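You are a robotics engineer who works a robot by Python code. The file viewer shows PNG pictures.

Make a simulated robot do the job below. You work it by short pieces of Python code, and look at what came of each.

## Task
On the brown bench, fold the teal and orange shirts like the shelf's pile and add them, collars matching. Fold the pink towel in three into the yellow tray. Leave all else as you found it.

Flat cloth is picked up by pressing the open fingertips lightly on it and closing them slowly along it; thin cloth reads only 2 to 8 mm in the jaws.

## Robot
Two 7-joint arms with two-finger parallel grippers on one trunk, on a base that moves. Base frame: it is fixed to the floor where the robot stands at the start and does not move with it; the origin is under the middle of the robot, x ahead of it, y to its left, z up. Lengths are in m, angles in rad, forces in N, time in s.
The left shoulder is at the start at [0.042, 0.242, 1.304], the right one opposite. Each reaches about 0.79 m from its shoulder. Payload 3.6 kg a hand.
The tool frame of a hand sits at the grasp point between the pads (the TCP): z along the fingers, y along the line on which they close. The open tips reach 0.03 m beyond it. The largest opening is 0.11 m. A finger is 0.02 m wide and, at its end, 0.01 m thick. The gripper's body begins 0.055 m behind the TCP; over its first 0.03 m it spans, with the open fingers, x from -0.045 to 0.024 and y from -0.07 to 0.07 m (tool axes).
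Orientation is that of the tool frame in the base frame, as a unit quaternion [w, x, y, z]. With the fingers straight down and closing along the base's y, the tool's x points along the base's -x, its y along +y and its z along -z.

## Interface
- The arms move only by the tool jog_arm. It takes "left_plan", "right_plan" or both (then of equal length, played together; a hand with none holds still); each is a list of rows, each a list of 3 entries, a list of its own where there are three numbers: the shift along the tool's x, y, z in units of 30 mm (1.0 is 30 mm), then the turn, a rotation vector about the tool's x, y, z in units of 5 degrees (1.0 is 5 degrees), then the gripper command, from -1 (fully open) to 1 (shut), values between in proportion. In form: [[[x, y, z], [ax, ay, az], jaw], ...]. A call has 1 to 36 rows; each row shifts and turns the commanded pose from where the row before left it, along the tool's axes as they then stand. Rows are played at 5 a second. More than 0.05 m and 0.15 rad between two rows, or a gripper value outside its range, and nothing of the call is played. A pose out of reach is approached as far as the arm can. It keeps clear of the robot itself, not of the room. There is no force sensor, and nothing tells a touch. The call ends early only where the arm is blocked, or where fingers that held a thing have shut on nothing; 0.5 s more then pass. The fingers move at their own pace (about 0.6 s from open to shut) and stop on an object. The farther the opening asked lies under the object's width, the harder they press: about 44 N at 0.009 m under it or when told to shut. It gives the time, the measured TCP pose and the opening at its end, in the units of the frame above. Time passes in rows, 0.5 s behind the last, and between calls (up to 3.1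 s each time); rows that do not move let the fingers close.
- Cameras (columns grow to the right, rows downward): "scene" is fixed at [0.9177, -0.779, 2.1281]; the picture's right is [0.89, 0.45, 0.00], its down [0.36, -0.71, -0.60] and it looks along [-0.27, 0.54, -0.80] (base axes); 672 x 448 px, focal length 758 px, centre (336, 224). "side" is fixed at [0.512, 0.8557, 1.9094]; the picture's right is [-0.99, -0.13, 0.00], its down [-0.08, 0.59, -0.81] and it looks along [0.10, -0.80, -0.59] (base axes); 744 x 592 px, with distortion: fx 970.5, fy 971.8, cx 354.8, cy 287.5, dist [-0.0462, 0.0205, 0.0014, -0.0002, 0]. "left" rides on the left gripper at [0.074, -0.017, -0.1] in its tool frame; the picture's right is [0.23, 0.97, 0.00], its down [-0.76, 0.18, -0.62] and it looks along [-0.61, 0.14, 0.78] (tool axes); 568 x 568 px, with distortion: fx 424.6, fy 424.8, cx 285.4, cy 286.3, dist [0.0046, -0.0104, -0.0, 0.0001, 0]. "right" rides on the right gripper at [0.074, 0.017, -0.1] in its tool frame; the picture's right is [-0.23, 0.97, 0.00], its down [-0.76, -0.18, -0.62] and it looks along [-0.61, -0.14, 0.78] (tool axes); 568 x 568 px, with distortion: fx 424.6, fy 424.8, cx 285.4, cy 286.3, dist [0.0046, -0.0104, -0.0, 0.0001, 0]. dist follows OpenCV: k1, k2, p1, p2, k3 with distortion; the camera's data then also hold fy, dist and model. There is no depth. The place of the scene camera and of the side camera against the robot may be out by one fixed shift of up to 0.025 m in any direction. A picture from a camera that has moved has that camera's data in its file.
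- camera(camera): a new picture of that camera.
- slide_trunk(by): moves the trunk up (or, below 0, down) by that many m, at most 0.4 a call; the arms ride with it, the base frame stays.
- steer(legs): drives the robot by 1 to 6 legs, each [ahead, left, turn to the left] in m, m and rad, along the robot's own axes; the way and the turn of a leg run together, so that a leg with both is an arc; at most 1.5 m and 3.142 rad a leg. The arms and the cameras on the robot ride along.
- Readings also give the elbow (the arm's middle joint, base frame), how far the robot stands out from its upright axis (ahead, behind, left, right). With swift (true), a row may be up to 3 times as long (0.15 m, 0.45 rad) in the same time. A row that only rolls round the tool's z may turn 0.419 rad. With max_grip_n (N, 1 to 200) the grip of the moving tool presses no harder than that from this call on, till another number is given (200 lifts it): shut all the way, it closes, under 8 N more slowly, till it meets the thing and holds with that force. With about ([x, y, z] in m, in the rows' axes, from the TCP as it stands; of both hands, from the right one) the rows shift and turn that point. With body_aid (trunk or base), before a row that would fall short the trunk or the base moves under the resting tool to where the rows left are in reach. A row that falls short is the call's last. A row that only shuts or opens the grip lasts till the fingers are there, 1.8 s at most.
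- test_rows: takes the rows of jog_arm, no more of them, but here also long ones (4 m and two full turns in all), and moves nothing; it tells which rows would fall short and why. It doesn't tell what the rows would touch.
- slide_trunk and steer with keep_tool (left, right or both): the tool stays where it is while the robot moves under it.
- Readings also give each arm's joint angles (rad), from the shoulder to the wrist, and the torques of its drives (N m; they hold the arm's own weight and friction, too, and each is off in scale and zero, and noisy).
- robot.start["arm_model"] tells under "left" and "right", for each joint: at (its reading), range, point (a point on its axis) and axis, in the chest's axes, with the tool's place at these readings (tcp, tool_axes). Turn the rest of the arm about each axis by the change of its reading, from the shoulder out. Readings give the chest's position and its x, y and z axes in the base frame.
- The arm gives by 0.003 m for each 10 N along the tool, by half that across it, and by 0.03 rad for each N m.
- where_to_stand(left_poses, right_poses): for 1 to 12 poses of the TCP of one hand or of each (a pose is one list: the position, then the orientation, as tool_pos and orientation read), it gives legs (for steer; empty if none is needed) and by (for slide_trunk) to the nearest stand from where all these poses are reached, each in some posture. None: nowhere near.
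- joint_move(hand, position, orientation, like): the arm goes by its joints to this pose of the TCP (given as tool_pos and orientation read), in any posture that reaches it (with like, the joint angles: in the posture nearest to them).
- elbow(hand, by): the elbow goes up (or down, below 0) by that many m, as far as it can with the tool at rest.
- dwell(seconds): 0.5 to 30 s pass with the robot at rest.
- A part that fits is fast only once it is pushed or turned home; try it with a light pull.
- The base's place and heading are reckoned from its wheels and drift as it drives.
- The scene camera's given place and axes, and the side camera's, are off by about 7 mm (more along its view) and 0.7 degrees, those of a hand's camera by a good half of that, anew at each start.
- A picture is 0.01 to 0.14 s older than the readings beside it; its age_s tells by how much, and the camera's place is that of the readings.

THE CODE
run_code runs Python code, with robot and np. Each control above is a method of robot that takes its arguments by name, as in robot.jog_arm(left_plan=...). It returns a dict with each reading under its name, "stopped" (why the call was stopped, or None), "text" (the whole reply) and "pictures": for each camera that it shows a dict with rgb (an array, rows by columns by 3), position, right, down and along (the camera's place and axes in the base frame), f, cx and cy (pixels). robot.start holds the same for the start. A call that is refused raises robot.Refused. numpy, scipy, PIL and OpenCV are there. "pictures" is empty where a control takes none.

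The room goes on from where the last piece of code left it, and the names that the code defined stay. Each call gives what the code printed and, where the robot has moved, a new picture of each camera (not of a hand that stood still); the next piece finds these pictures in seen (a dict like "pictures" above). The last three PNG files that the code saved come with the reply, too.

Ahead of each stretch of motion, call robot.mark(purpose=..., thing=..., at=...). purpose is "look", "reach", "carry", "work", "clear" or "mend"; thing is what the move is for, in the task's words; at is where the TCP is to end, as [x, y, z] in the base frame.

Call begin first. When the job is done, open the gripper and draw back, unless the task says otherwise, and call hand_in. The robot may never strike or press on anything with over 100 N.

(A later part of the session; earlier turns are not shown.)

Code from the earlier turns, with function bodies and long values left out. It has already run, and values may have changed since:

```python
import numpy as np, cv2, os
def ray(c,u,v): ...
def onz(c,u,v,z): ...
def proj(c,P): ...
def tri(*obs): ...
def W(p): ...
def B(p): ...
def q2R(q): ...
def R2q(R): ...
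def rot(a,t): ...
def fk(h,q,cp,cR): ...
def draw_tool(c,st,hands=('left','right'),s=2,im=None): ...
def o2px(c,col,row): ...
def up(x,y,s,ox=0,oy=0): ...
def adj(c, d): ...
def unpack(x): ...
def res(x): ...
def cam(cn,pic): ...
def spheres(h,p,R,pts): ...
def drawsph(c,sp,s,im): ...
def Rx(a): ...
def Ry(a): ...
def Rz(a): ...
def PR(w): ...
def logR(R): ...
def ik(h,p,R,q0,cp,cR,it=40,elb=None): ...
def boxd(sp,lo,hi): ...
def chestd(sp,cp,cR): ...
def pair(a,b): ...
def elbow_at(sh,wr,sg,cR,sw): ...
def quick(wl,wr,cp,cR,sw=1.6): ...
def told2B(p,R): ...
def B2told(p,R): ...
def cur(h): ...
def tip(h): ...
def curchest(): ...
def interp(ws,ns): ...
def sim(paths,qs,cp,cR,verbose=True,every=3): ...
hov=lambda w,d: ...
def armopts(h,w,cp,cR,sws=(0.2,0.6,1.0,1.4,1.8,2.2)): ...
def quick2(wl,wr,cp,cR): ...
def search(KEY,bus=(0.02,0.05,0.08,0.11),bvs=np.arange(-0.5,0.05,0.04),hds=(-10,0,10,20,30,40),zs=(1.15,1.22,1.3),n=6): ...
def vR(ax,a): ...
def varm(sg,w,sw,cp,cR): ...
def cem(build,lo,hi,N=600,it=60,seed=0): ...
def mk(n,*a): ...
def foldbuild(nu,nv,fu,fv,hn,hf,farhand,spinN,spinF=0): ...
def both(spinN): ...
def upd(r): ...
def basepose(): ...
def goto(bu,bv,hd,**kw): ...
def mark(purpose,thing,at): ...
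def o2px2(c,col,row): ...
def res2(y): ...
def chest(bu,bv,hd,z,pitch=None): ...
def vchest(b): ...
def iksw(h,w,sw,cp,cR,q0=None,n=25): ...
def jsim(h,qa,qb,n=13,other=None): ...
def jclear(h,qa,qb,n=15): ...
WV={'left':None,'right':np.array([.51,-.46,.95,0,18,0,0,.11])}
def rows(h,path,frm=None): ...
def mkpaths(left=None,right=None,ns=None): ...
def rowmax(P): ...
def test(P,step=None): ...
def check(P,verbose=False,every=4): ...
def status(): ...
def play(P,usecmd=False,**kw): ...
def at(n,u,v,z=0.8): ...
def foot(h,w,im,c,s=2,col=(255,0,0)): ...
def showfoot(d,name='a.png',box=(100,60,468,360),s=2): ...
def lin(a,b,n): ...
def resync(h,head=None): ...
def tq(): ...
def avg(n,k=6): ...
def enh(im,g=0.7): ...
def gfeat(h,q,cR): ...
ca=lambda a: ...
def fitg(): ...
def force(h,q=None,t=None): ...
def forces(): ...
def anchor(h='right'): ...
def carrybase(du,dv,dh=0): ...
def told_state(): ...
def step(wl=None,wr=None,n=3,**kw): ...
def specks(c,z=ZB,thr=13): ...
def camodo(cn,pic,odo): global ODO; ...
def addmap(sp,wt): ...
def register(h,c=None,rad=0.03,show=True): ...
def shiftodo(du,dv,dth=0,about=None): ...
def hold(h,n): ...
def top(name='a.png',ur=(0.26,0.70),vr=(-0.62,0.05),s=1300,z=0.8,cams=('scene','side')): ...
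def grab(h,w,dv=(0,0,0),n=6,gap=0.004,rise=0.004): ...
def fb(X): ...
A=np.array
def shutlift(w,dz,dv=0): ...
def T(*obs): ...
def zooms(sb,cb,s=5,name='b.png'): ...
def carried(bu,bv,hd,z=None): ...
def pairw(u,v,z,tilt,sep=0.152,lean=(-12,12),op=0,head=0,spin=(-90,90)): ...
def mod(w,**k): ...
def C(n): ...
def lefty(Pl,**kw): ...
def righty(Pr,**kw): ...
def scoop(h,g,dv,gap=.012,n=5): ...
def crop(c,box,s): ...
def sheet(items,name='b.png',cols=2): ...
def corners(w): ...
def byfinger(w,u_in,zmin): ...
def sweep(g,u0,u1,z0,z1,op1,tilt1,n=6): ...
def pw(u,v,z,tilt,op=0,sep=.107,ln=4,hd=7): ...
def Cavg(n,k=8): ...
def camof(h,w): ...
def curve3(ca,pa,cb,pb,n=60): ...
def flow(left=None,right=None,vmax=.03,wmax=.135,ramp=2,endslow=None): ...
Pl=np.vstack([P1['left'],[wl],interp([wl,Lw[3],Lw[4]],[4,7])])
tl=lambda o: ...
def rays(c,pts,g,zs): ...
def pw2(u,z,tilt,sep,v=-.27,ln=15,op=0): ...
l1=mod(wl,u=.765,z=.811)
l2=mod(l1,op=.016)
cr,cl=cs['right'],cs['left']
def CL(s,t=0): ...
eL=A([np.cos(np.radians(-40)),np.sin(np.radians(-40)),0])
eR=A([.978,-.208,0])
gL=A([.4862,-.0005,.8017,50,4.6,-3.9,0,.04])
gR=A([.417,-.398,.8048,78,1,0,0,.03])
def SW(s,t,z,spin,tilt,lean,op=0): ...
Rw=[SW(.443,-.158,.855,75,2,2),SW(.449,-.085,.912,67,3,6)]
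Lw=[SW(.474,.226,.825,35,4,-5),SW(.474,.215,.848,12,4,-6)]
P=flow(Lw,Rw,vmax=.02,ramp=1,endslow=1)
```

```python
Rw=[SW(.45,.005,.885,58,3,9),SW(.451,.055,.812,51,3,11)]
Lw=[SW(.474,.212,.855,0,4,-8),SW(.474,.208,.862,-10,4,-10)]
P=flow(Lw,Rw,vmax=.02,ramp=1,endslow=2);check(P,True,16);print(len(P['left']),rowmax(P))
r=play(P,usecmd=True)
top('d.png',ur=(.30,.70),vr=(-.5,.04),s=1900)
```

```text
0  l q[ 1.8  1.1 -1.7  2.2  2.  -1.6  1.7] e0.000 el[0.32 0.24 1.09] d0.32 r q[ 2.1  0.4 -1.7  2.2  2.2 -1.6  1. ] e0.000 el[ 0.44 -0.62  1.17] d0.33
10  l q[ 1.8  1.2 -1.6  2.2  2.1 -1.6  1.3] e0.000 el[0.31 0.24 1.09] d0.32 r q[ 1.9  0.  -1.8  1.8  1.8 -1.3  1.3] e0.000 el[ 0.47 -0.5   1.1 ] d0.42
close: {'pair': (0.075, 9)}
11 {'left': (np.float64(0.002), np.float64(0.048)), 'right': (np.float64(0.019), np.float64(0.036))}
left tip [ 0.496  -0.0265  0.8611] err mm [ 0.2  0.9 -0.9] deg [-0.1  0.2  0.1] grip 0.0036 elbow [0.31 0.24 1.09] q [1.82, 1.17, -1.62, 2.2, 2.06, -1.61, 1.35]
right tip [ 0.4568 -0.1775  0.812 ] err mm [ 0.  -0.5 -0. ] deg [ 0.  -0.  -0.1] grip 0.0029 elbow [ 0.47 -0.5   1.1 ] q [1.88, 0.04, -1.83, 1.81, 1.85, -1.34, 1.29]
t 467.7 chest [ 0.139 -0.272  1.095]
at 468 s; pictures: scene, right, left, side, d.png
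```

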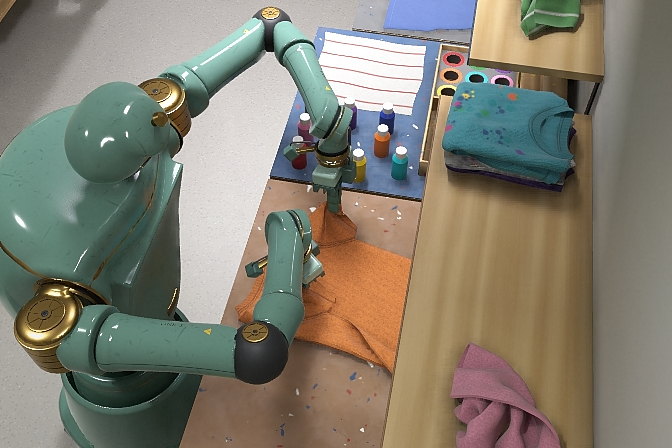

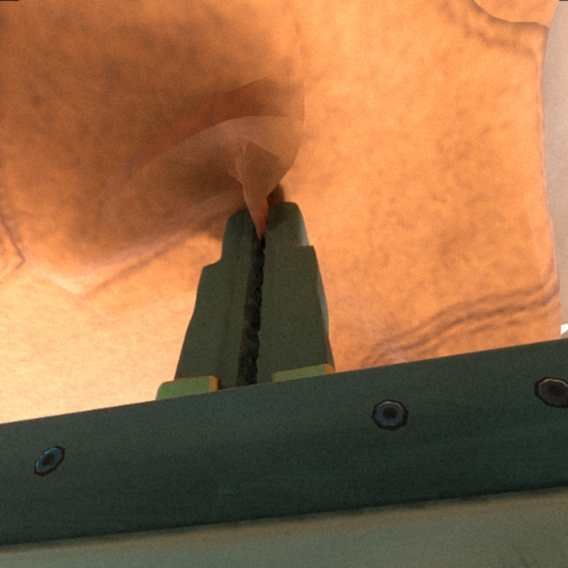

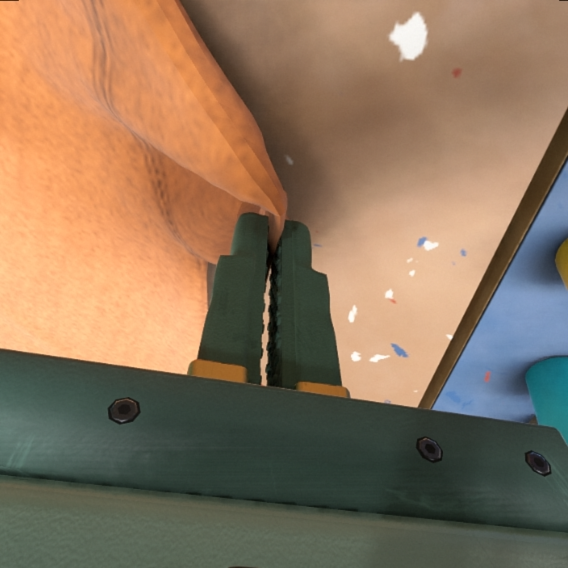

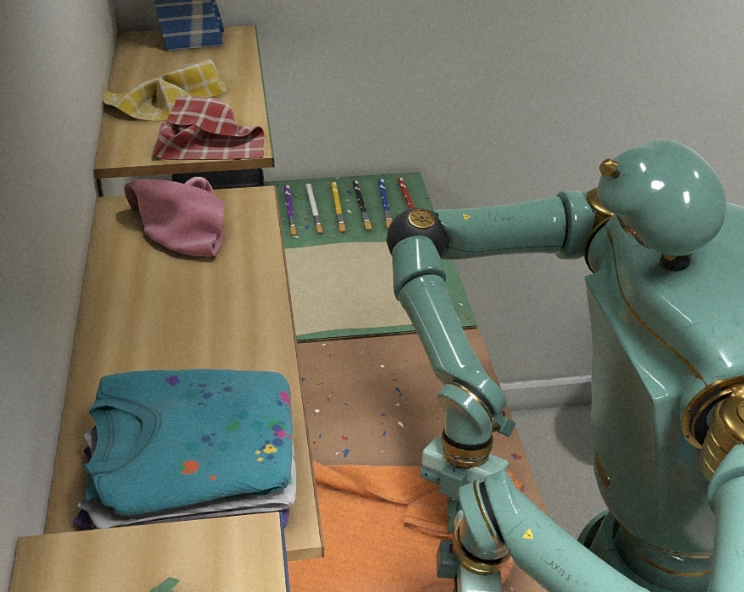

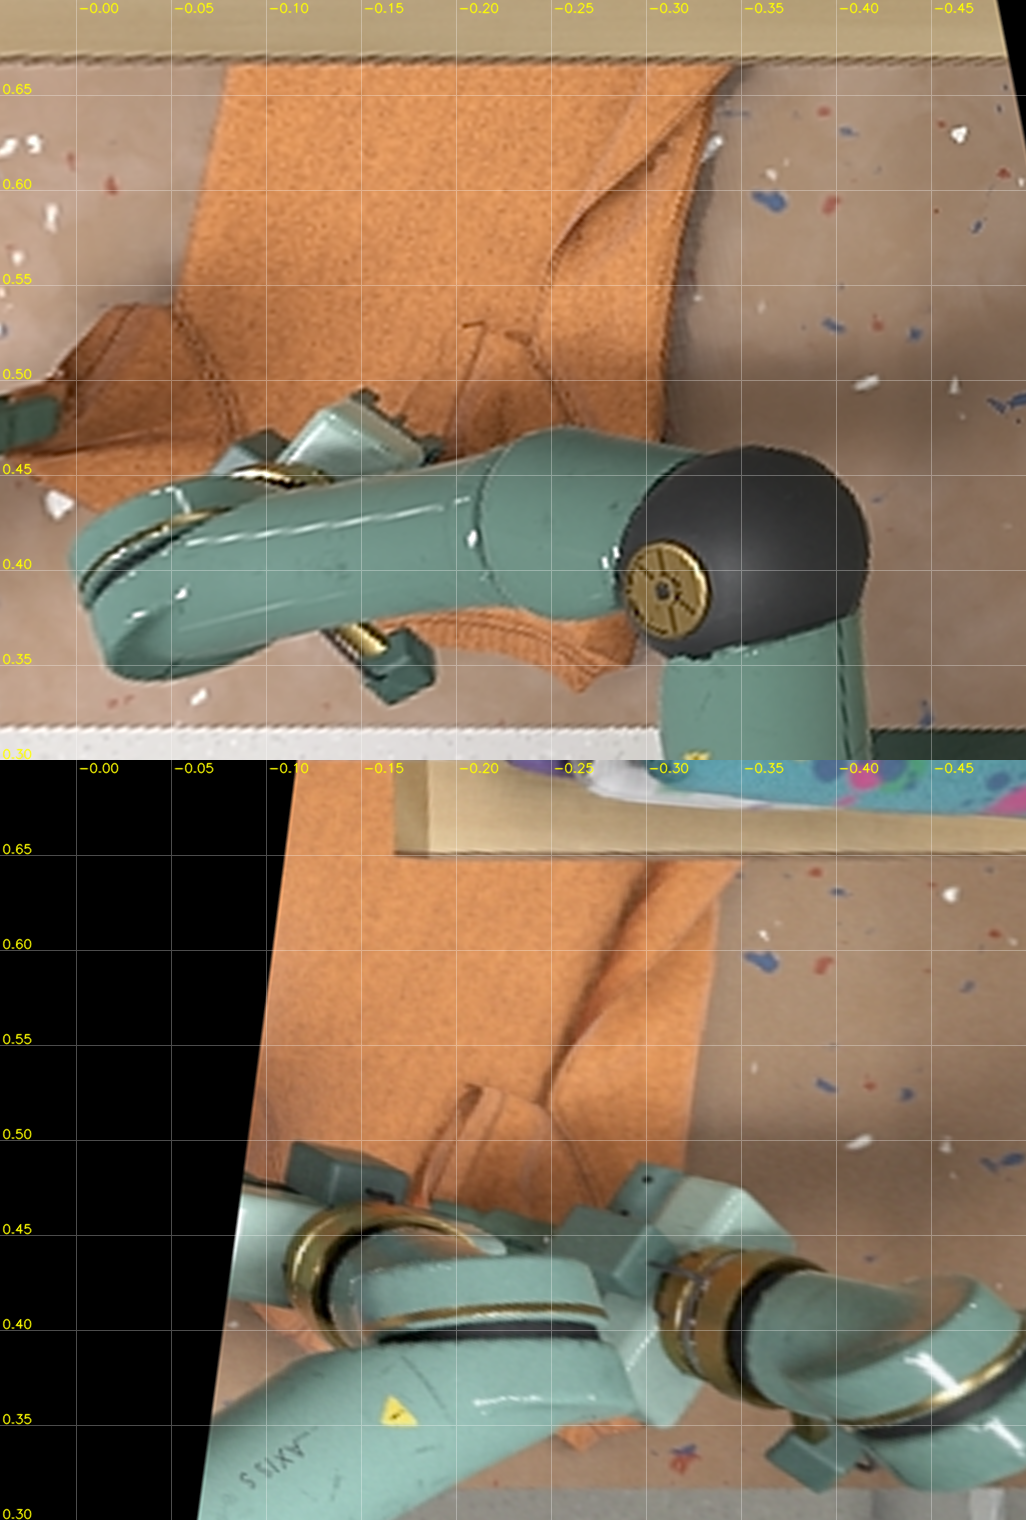

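```python
def CL(s,t=0): return A([s,-.211-.092*(s-.35)])+t*A([.0916,.9958])
wr=WV['right'].copy();wl=WV['left'].copy()
r1=mod(wr,op=.018,dz=.001);r2=mod(r1,du=.004,dv=.007,dz=.008,op=.022)
keep=dict(WV);WV['right']=r2
Rw=[mod(r2,dz=.035,du=.008,dv=0,op=.026),[.54,-.29,.895,32,10,10,0,.036],[.64,-.385,.885,8,24,6,0,.04],[.685,-.40,.872,-4,30,5,0,.04]]
Lw=[SW(.474,.185,.868,-12,4,-10),SW(.472,.125,.91,-26,4,-9),SW(.470,.02,.905,-45,4,-7),SW(.468,-.055,.817,-60,4,-8)]
Pb=flow(Lw,Rw,vmax=.02,ramp=1,endslow=2);WV.update(keep)
P={'right':np.vstack([[r1],[r2],Pb['right']]),'left':np.vstack([[wl],[wl],Pb['left']])}
check(P,True,5);print(len(P['left']),rowmax(P))
```

```text
0  l q[ 1.8  1.2 -1.6  2.2  2.1 -1.6  1.3] e0.000 el[0.31 0.24 1.09] d0.32 r q[ 1.9  0.  -1.8  1.8  1.9 -1.3  1.3] e0.000 el[ 0.47 -0.5   1.1 ] d0.42
5  l q[ 1.9  1.1 -1.6  2.2  2.1 -1.7  1.4] e0.000 el[0.33 0.23 1.1 ] d0.31 r q[ 2.   0.1 -1.7  1.8  2.  -1.4  1.3] e0.000 el[ 0.47 -0.52  1.14] d0.42
10  l q[ 1.9  1.  -1.6  2.2  2.2 -1.7  1.4] e0.000 el[0.36 0.21 1.11] d0.31 r q[ 2.1  0.3 -1.8  1.9  2.  -1.4  1.4] e0.000 el[ 0.45 -0.59  1.16] d0.39
15  l q[ 1.9  0.8 -1.6  2.2  2.2 -1.7  1.4] e0.000 el[0.4  0.16 1.12] d0.32 r q[ 2.1  0.5 -1.9  1.9  1.8 -1.4  1.5] e0.000 el[ 0.43 -0.65  1.16] d0.40
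20  l q[ 1.9  0.5 -1.6  2.1  2.1 -1.7  1.3] e0.000 el[0.45 0.08 1.11] d0.34 r q[ 2.   0.6 -1.9  1.8  1.6 -1.3  1.7] e0.000 el[ 0.43 -0.66  1.14] d0.42
25  l q[ 1.7  0.3 -1.6  2.   1.8 -1.7  1.2] e0.000 el[0.46 0.04 1.05] d0.36 r q[ 2.   0.6 -1.9  1.7  1.5 -1.3  1.8] e0.000 el[ 0.43 -0.66  1.13] d0.43
close: {'pair': (0.041, 4)}
26 {'right': (np.float64(0.019), np.float64(0.075)), 'left': (np.float64(0.019), np.float64(0.063))}
at 468 s; pictures: none, as the robot has not moved
```

```python
mark('work','orange shirt left sleeve',PR(P['left'][-1])[0])
r=play(P,usecmd=True)
top('d.png',ur=(.30,.70),vr=(-.5,.04),s=1900)
```

```text
left tip [ 0.4633 -0.2765  0.8171] err mm [0.4 0.3 0.1] deg [-0.2  0.   0. ] grip 0.0036 elbow [0.46 0.04 1.05] q [1.71, 0.34, -1.65, 2.04, 1.83, -1.66, 1.19]
right tip [ 0.6844 -0.4012  0.8717] err mm [-0.6 -1.2 -0.3] deg [ 0.1 -0.1  0.1] grip 0.0396 elbow [ 0.43 -0.66  1.13] q [1.98, 0.57, -1.88, 1.76, 1.52, -1.26, 1.77]
t 473.3 chest [ 0.139 -0.273  1.095]
at 473 s; pictures: scene, right, left, side, d.png
```

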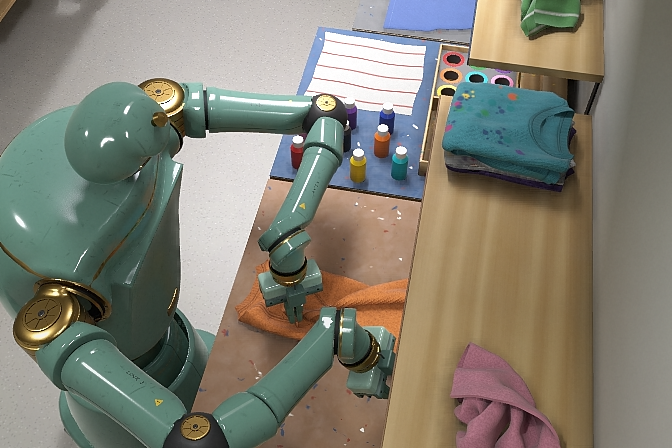

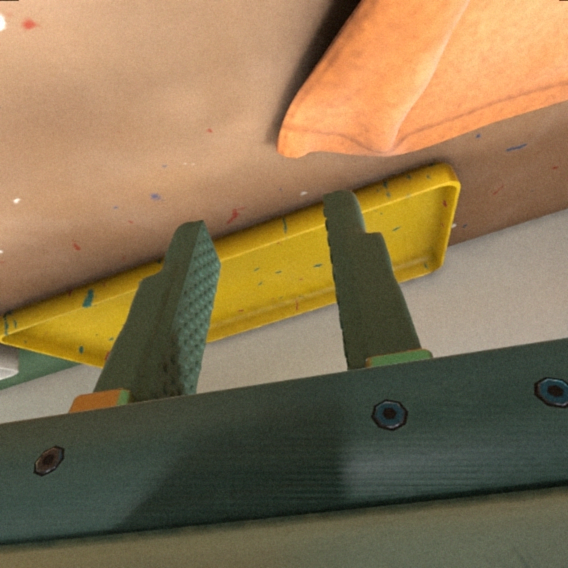

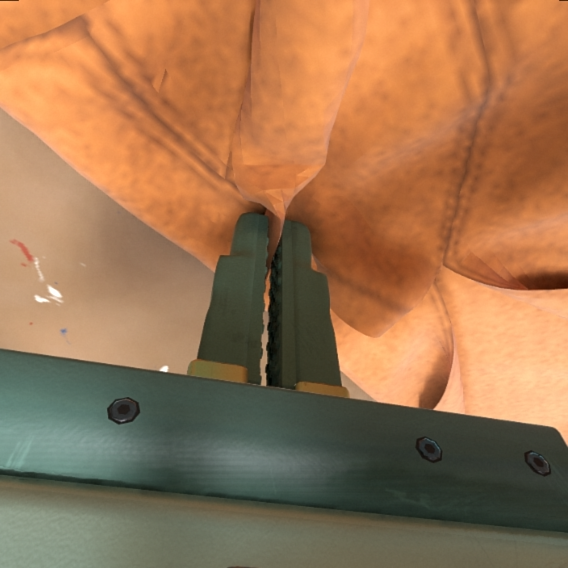

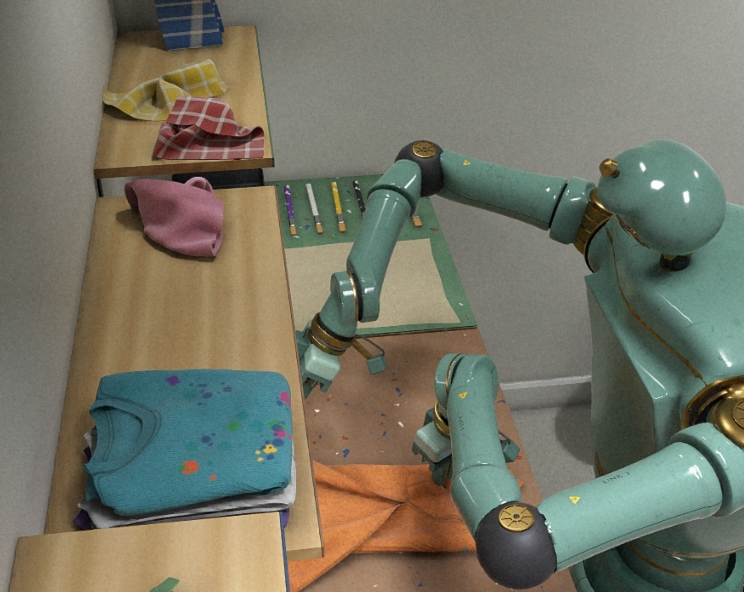

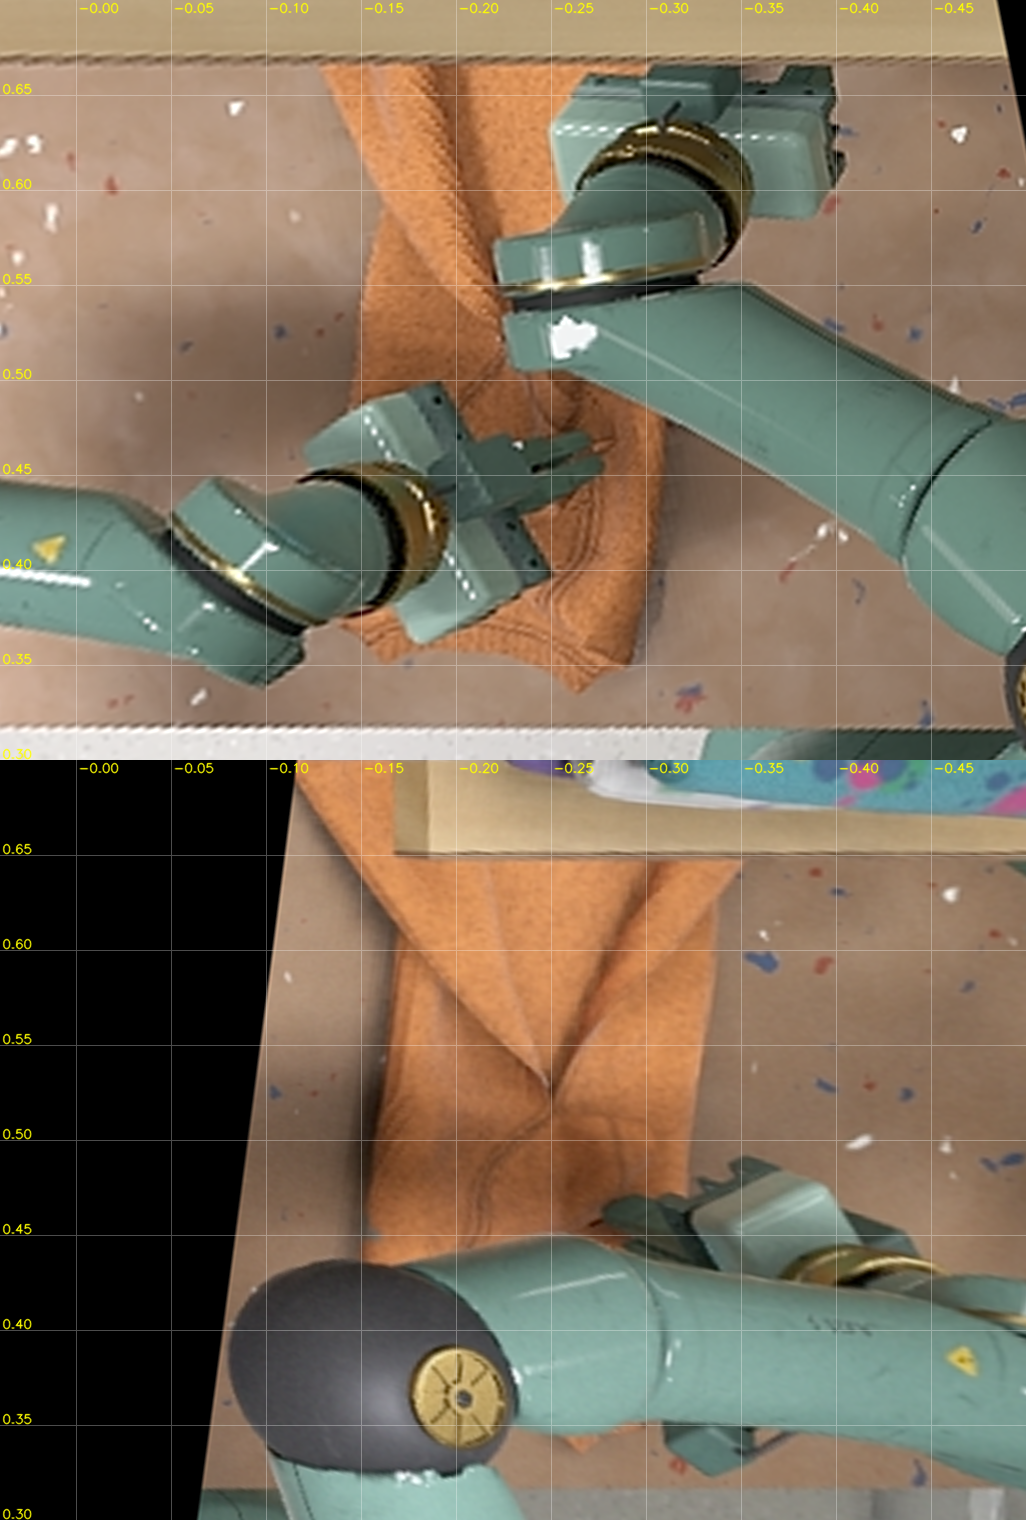

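```python
cr=Cavg('right',6);register('right',cr)
for nm,pt in(('corner',(281,152)),('edge1',(284,121)),('edge2',(310,77)),('edge3',(350,15)),('hem ridge',(388,154)),('hem',(480,124)),('hem',(560,102))):
    print(nm,[B(onz(cr,*pt,z)).round(3).tolist() for z in(.8,.81,.82)])
sheet([(cr,(240,0,568,220),3.5)],'e.png',1)
wl=WV['left'].copy()
l1=mod(wl,op=.018,dz=.001);l2=mod(l1,du=.003,dv=-.006,dz=.008,op=.022)
keep=dict(WV);WV['left']=l2
Lw=[mod(l2,dz=.035,du=.008,op=.026),[.56,-.17,.895,-36,12,-8,0,.036],[.68,-.11,.88,-12,27,-6,0,.04],[.72,-.10,.868,-4,33,-5,0,.04]]
Pb=flow(Lw,None,vmax=.025,ramp=1,endslow=2);WV.update(keep)
Pl=np.vstack([[l1],[l2],Pb['left']]);P={'left':Pl,'right':hold('right',len(Pl))}
check(P,True,5);print(len(P['left']),rowmax(P))
```

```text
Traceback (most recent call last):
  File "code252", line 1, in <module>
    cr=Cavg('right',6);register('right',cr)
                       ~~~~~~~~^^^^^^^^^^^^
  File "code67", line 35, in register
    c=c or C(h);sp=specks(c);M=np.array(MAP)
                   ~~~~~~^^^
  File "code67", line 4, in specks
    im=ortho(c,z,ur=UR,vr=VR,s=SS,grid=0);lab=cv2.cvtColor(im,cv2.COLOR_RGB2LAB).astype('f4')
                                              ~~~~~~~~~~~~^^^^^^^^^^^^^^^^^^^^^^
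cv2.error: OpenCV(4.12.0) /io/opencv/modules/imgproc/src/color.simd_helpers.hpp:94: error: (-2:Unspecified error) in function 'cv::impl::{anonymous}::CvtHelper<VScn, VDcn, VDepth, sizePolicy>::CvtHelper(cv::InputArray, cv::OutputArray, int) [with VScn = cv::impl::{anonymous}::Set<3, 4>; VDcn = cv::impl::{anonymous}::Set<3>; VDepth = cv::impl::{anonymous}::Set<0, 5>; cv::impl::{anonymous}::SizePolicy sizePolicy = cv::impl::<unnamed>::NONE; cv::InputArray = const cv::_InputArray&; cv::OutputArray = const cv::_OutputArray&]'
> Unsupported depth of input image:
>     'VDepth::contains(depth)'
> where
>     'depth' is 6 (CV_64F)
at 473 s; pictures: none, as the robot has not moved
```

```python
register('right')
for nm,pt in(('corner',(281,152)),('edge1',(284,121)),('edge2',(310,77)),('edge3',(350,15)),('hem ridge',(388,154)),('hem',(480,124)),('hem',(560,102))):
    print(nm,[B(onz(cr,*pt,z)).round(3).tolist() for z in(.8,.81,.82)])
sheet([(cr,(240,0,568,220),3.5)],'e.png',1)
wl=WV['left'].copy()
l1=mod(wl,op=.018,dz=.001);l2=mod(l1,du=.003,dv=-.006,dz=.008,op=.022)
keep=dict(WV);WV['left']=l2
Lw=[mod(l2,dz=.035,du=.008,op=.026),[.56,-.17,.895,-36,12,-8,0,.036],[.68,-.11,.88,-12,27,-6,0,.04],[.72,-.10,.868,-4,33,-5,0,.04]]
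Pb=flow(Lw,None,vmax=.025,ramp=1,endslow=2);WV.update(keep)
Pl=np.vstack([[l1],[l2],Pb['left']]);P={'left':Pl,'right':hold('right',len(Pl))}
check(P,True,5);print(len(P['left']),rowmax(P))
```

```text
right n 3 / 6 true-told at tip (u,v,rot,z) [-1.6 -6.3 15.4 -2.9] sd [1.3 0.8 5.  0.8] rms 0.48
corner [[0.734, -0.392, 0.8], [0.722, -0.391, 0.81], [0.71, -0.39, 0.82]]
edge1 [[0.714, -0.385, 0.8], [0.704, -0.385, 0.81], [0.693, -0.384, 0.82]]
edge2 [[0.696, -0.368, 0.8], [0.686, -0.369, 0.81], [0.677, -0.37, 0.82]]
edge3 [[0.676, -0.348, 0.8], [0.668, -0.35, 0.81], [0.66, -0.353, 0.82]]
hem ridge [[0.768, -0.336, 0.8], [0.754, -0.339, 0.81], [0.739, -0.342, 0.82]]
hem [[0.771, -0.284, 0.8], [0.757, -0.29, 0.81], [0.742, -0.297, 0.82]]
hem [[0.778, -0.238, 0.8], [0.763, -0.247, 0.81], [0.748, -0.257, 0.82]]
0  l q[ 1.7  0.3 -1.7  2.   1.8 -1.7  1.2] e0.000 el[0.46 0.04 1.06] d0.36 r q[ 2.   0.6 -1.9  1.7  1.5 -1.3  1.8] e0.000 el[ 0.43 -0.66  1.13] d0.43
5  l q[ 1.9  0.4 -1.6  2.   2.  -1.7  1.2] e0.000 el[0.46 0.07 1.1 ] d0.37 r q[ 2.   0.6 -1.9  1.7  1.5 -1.3  1.8] e0.000 el[ 0.43 -0.66  1.13] d0.43
10  l q[ 1.9  0.7 -1.6  2.   1.9 -1.7  1.3] e0.000 el[0.42 0.14 1.1 ] d0.38 r q[ 2.   0.6 -1.9  1.7  1.5 -1.3  1.8] e0.000 el[ 0.43 -0.66  1.13] d0.43
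15  l q[ 1.7  0.7 -1.5  1.7  1.5 -1.5  1.4] e0.000 el[0.42 0.15 1.07] d0.43 r q[ 2.   0.6 -1.9  1.7  1.5 -1.3  1.8] e0.000 el[ 0.43 -0.66  1.13] d0.43
17  l q[ 1.7  0.7 -1.5  1.7  1.4 -1.4  1.4] e0.000 el[0.42 0.14 1.06] d0.45 r q[ 2.   0.6 -1.9  1.7  1.5 -1.3  1.8] e0.000 el[ 0.43 -0.66  1.13] d0.43
close: {'pair': (0.066, 2), ('left', 'shelf'): (0.042, 17)}
18 {'left': (np.float64(0.024), np.float64(0.1)), 'right': (np.float64(0.001), np.float64(0.003))}
at 473 s; pictures: e.png
```

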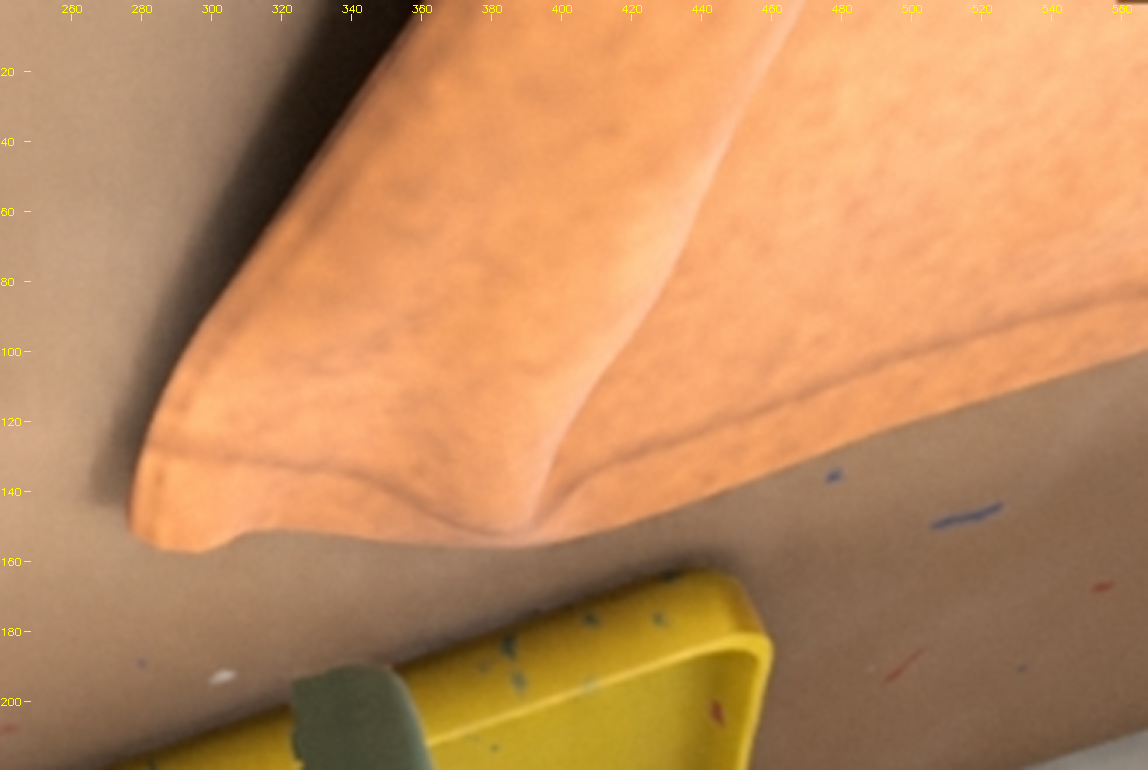

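```python
gR=A([.712,-.379,.807,0,22,6,-15,.04])
pre=gR.copy();pre[:3]-=.032*PR(gR)[1][:,2]
Pr=np.vstack([hold('right',len(Pl)-7),interp([WV['right'],pre],[7])])
P={'left':Pl,'right':Pr};check(P);check({'right':A([pre,gR])});print(rowmax(P))
mark('reach','orange shirt hem corners',PR(Pl[-1])[0])
c0=cr
r=play(P,usecmd=True)
cs={n:Cavg(n,5) for n in('left','right')}
sheet([(cs['left'],(0,0,400,300),2.3),(cs['right'],(168,0,568,300),2.3)],'e.png',2)
top('d.png',ur=(.30,.70),vr=(-.45,-.02),s=1900)
```

```text
close: {'pair': (0.066, 2), ('right', 'shelf'): (0.039, 17), ('left', 'shelf'): (0.042, 17)}
close: {('right', 'shelf'): (0.039, 0), 'pair': (0.07, 0)}
{'left': (np.float64(0.024), np.float64(0.1)), 'right': (np.float64(0.01), np.float64(0.049))}
left tip [ 0.7203 -0.099   0.8681] err mm [0.3 0.9 0.1] deg [0.2 0.1 0.1] grip 0.0385 elbow [0.42 0.14 1.06] q [1.7, 0.68, -1.53, 1.68, 1.41, -1.41, 1.45]
right tip [ 0.6991 -0.3791  0.8363] err mm [-0.6 -0.2 -0.3] deg [ 0.  -0.2  0. ] grip 0.0396 elbow [ 0.45 -0.61  1.11] q [1.93, 0.39, -1.9, 1.5, 1.69, -1.34, 1.87]
t 477.6 chest [ 0.14  -0.272  1.094]
at 478 s; pictures: scene, right, left, side, e.png, d.png
```

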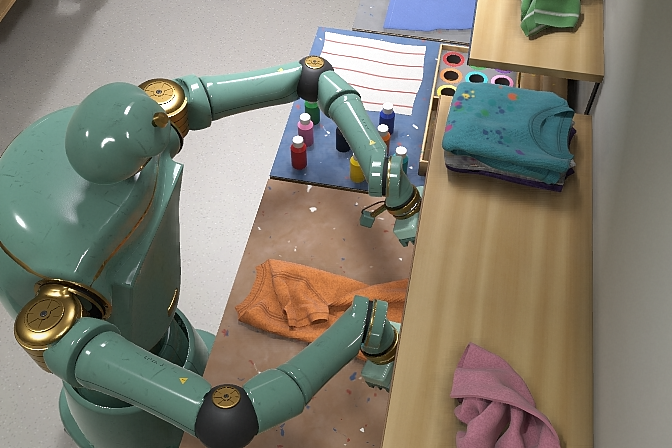

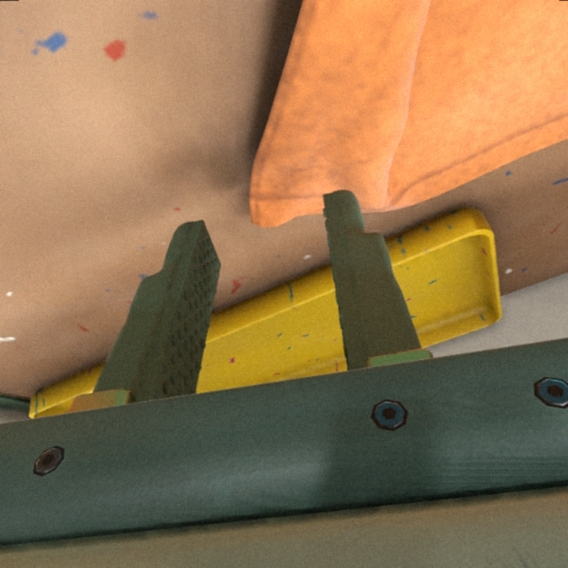

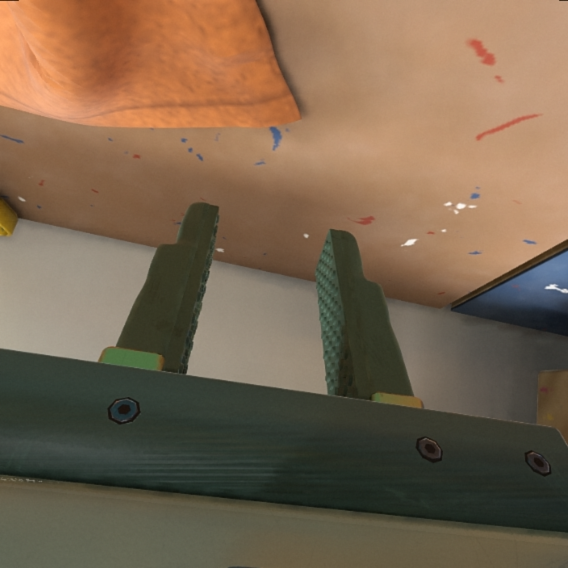

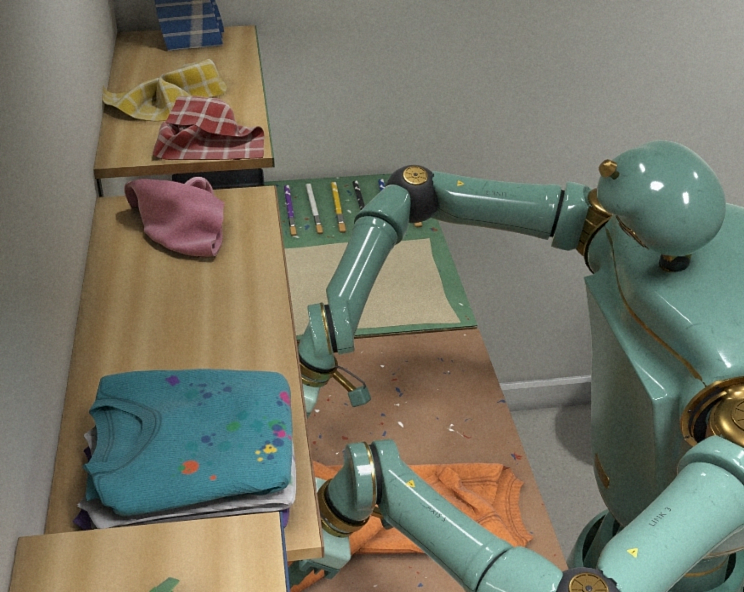

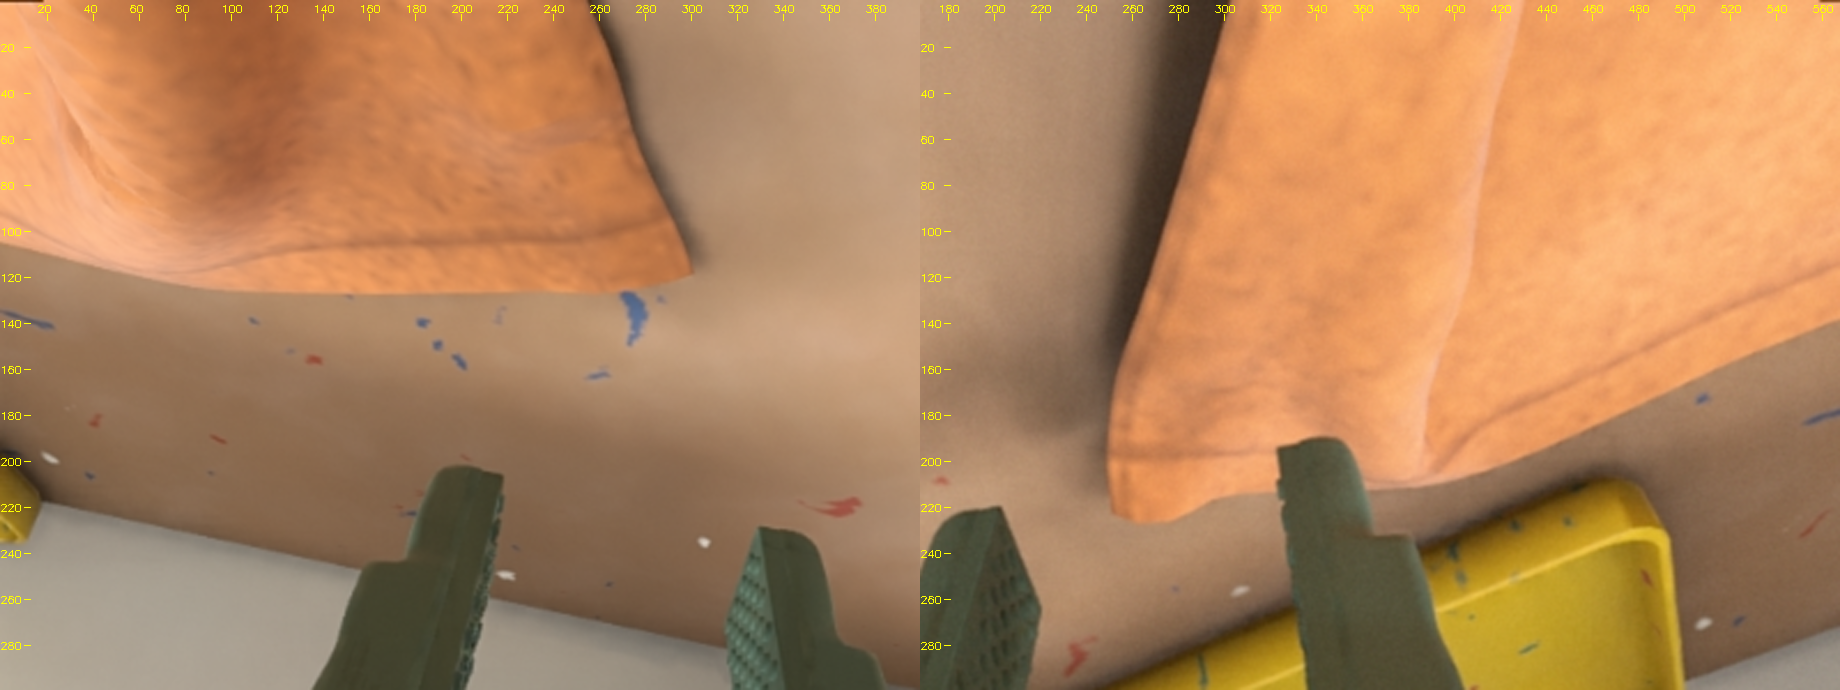

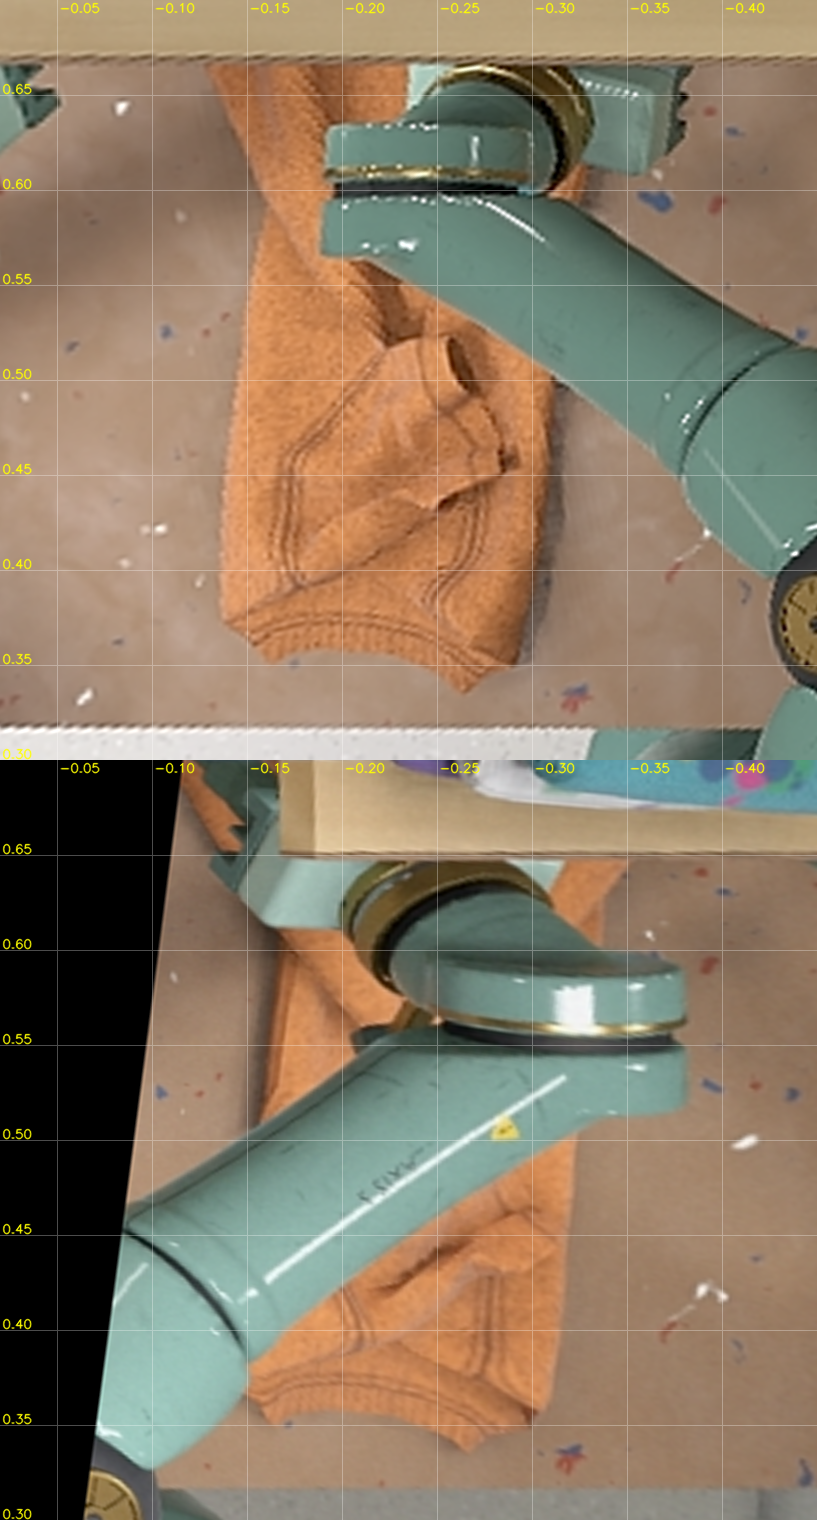

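```python
cr,cl=cs['right'],cs['left']
print('R corner',T((c0,278,151),(cr,251,221)),'stitch',T((c0,283,126),(cr,250,198)),'ridge',T((c0,388,153),(cr,388,208)))
curve3(cr,[(256,157),(266,115),(283,60)],c0,[(283,126),(295,97),(312,74),(335,40),(358,5)])
for nm,pt in(('corner',(301,118)),('stitch',(290,94)),('e',(277,62)),('e',(258,5)),('hem',(200,126)),('hem',(90,124)),('hem',(5,106))):
    print(nm,[B(onz(cl,*pt,z)).round(3).tolist() for z in(.799,.805,.812)])
register('left');register('right')
```

```text
R corner (array([ 0.715, -0.392,  0.814]), [0.0004, 0.0004]) stitch (array([ 0.704, -0.386,  0.812]), [0.0003, 0.0003]) ridge (array([ 0.746, -0.341,  0.815]), [0.0001, 0.0001])
(256, 157) [301.  89.] [ 0.689 -0.374  0.811] [0.0, 0.0]
(266, 115) [328.  51.] [ 0.672 -0.361  0.817] [0.0, 0.0]
(283, 60) [357.   6.] [ 0.66  -0.349  0.816] [0.0002, 0.0002]
corner [[0.735, -0.097, 0.799], [0.728, -0.097, 0.805], [0.72, -0.097, 0.812]]
stitch [[0.723, -0.104, 0.799], [0.716, -0.104, 0.805], [0.709, -0.103, 0.812]]
e [[0.708, -0.111, 0.799], [0.702, -0.111, 0.805], [0.696, -0.11, 0.812]]
e [[0.687, -0.12, 0.799], [0.682, -0.119, 0.805], [0.676, -0.118, 0.812]]
hem [[0.757, -0.144, 0.799], [0.749, -0.142, 0.805], [0.74, -0.14, 0.812]]
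hem [[0.775, -0.204, 0.799], [0.767, -0.199, 0.805], [0.757, -0.194, 0.812]]
hem [[0.776, -0.248, 0.799], [0.768, -0.241, 0.805], [0.757, -0.234, 0.812]]
left n 13 / 22 true-told at tip (u,v,rot,z) [-4.7  4.3 13.2  0.1] sd [1.2 0.7 5.4 0.7] rms 1.51
right n 1 / 2 true-told at tip (u,v,rot,z) [-2.9 -1.8  0.   0. ] sd [ 5.5  6.  15.   4. ] rms 0.0
at 478 s; pictures: none, as the robot has not moved
```

```python
eR=A([.5,.866,0]);gR=A([.7045,-.3855,.8065,0,22,5,-30,.04]);gR[:3]+=.008*eR
showfoot({'right':gR},'d.png',box=(150,60,450,300),s=3)
Pr=np.vstack([interp([WV['right'],mod(gR,dz=.014,du=-.004,head=-27),gR],[3,3]),scoop('right',gR,.011*eR)])
P={'right':Pr,'left':hold('left',len(Pr))};check(P);print(rowmax(P))
mark('reach','orange shirt right hem corner',PR(gR)[0])
r=play(P,usecmd=True);forces()
```

```text
close: {('left', 'shelf'): (0.042, 13), ('right', 'shelf'): (0.041, 0)}
{'right': (np.float64(0.007), np.float64(0.095)), 'left': (np.float64(0.001), np.float64(0.004))}
left tip [ 0.7202 -0.0991  0.8671] err mm [ 0.2  0.8 -0.9] deg [0.2 0.1 0.1] grip 0.0385 elbow [0.42 0.14 1.06] q [1.7, 0.68, -1.53, 1.68, 1.41, -1.41, 1.45]
right tip [ 0.7132 -0.3695  0.8075] err mm [-0.7 -0.5 -0.2] deg [ 0.1  0.1 -0. ] grip 0.0025 elbow [ 0.47 -0.56  1.1 ] q [1.88, 0.24, -1.94, 1.31, 1.72, -1.4, 2.11]
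t 482.0 chest [ 0.139 -0.272  1.094]
F left [-1.8 -0.1 -0.4] right [-0.5 -0.   0.9]
at 482 s; pictures: scene, right, side, d.png
```

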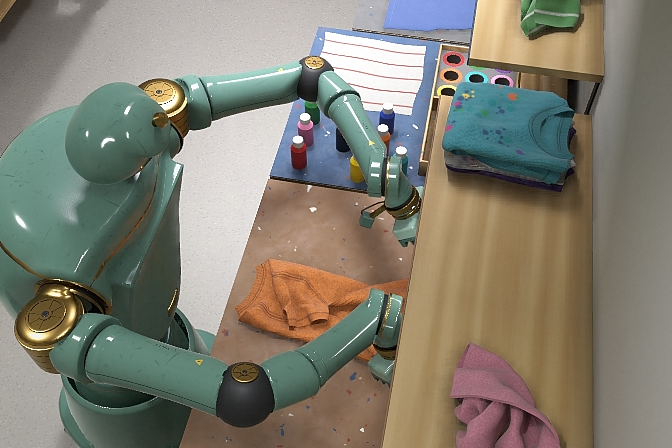

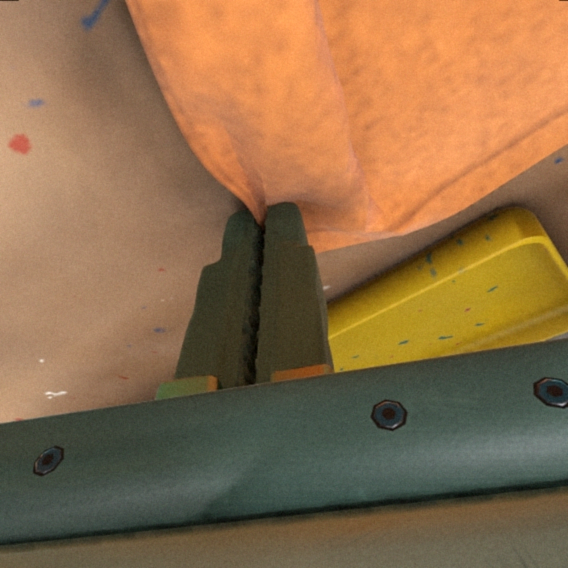

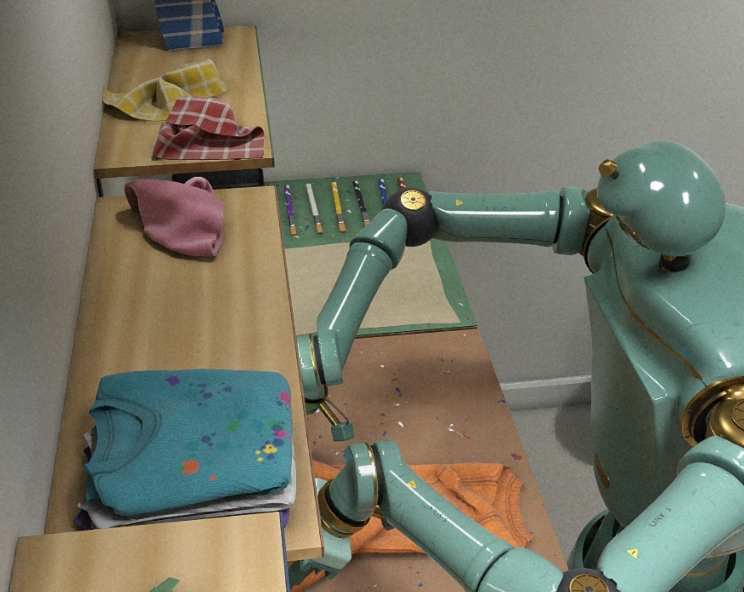

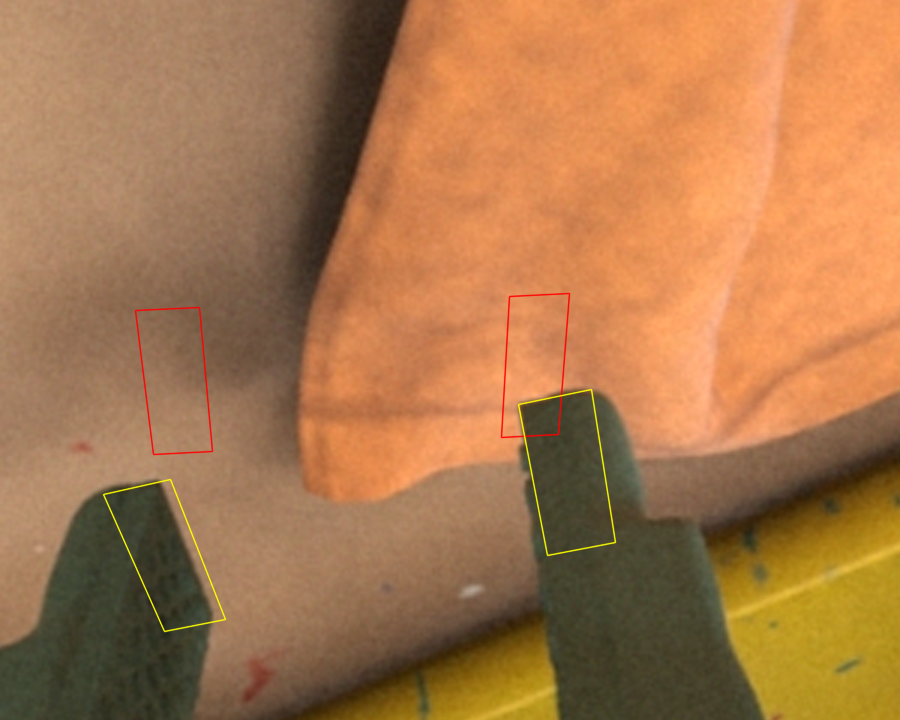

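```python
Rw=[[.718,-.355,.845,0,28,5,-24,0],[.738,-.315,.862,0,33,4,-14,0],[.753,-.283,.838,0,33,2,-8,0],[.758,-.2725,.813,0,31,0,-6,0]]
P=flow(None,Rw,vmax=.016,ramp=1,endslow=2);n=len(P['right']);P['left']=interp([WV['left'],mod(WV['left'],dv=.012,dz=-.012,du=-.012,tilt=30,lean=-7)],[n]);check(P);print(n,rowmax(P))
mark('work','orange shirt right hem corner',PR(A(Rw[-1],float))[0])
r=play(P,usecmd=True)
```

```text
close: {('left', 'shelf'): (0.042, 1), ('right', 'shelf'): (0.031, 6), 'pair': (0.063, 9)}
12 {'right': (np.float64(0.015), np.float64(0.071)), 'left': (np.float64(0.003), np.float64(0.008))}
left tip [ 0.7084 -0.0877  0.8562] err mm [0.4 0.3 0.2] deg [ 0.   0.2 -0.1] grip 0.0385 elbow [0.41 0.15 1.06] q [1.68, 0.73, -1.52, 1.69, 1.47, -1.38, 1.4]
right tip [ 0.758  -0.2728  0.8134] err mm [-0.1 -0.3  0.4] deg [ 0.1 -0.1 -0.3] grip 0.0025 elbow [ 0.47 -0.48  1.08] q [1.8, -0.03, -1.9, 0.99, 1.56, -1.28, 1.67]
t 484.9 chest [ 0.139 -0.272  1.094]
at 485 s; pictures: scene, right, left, side
```

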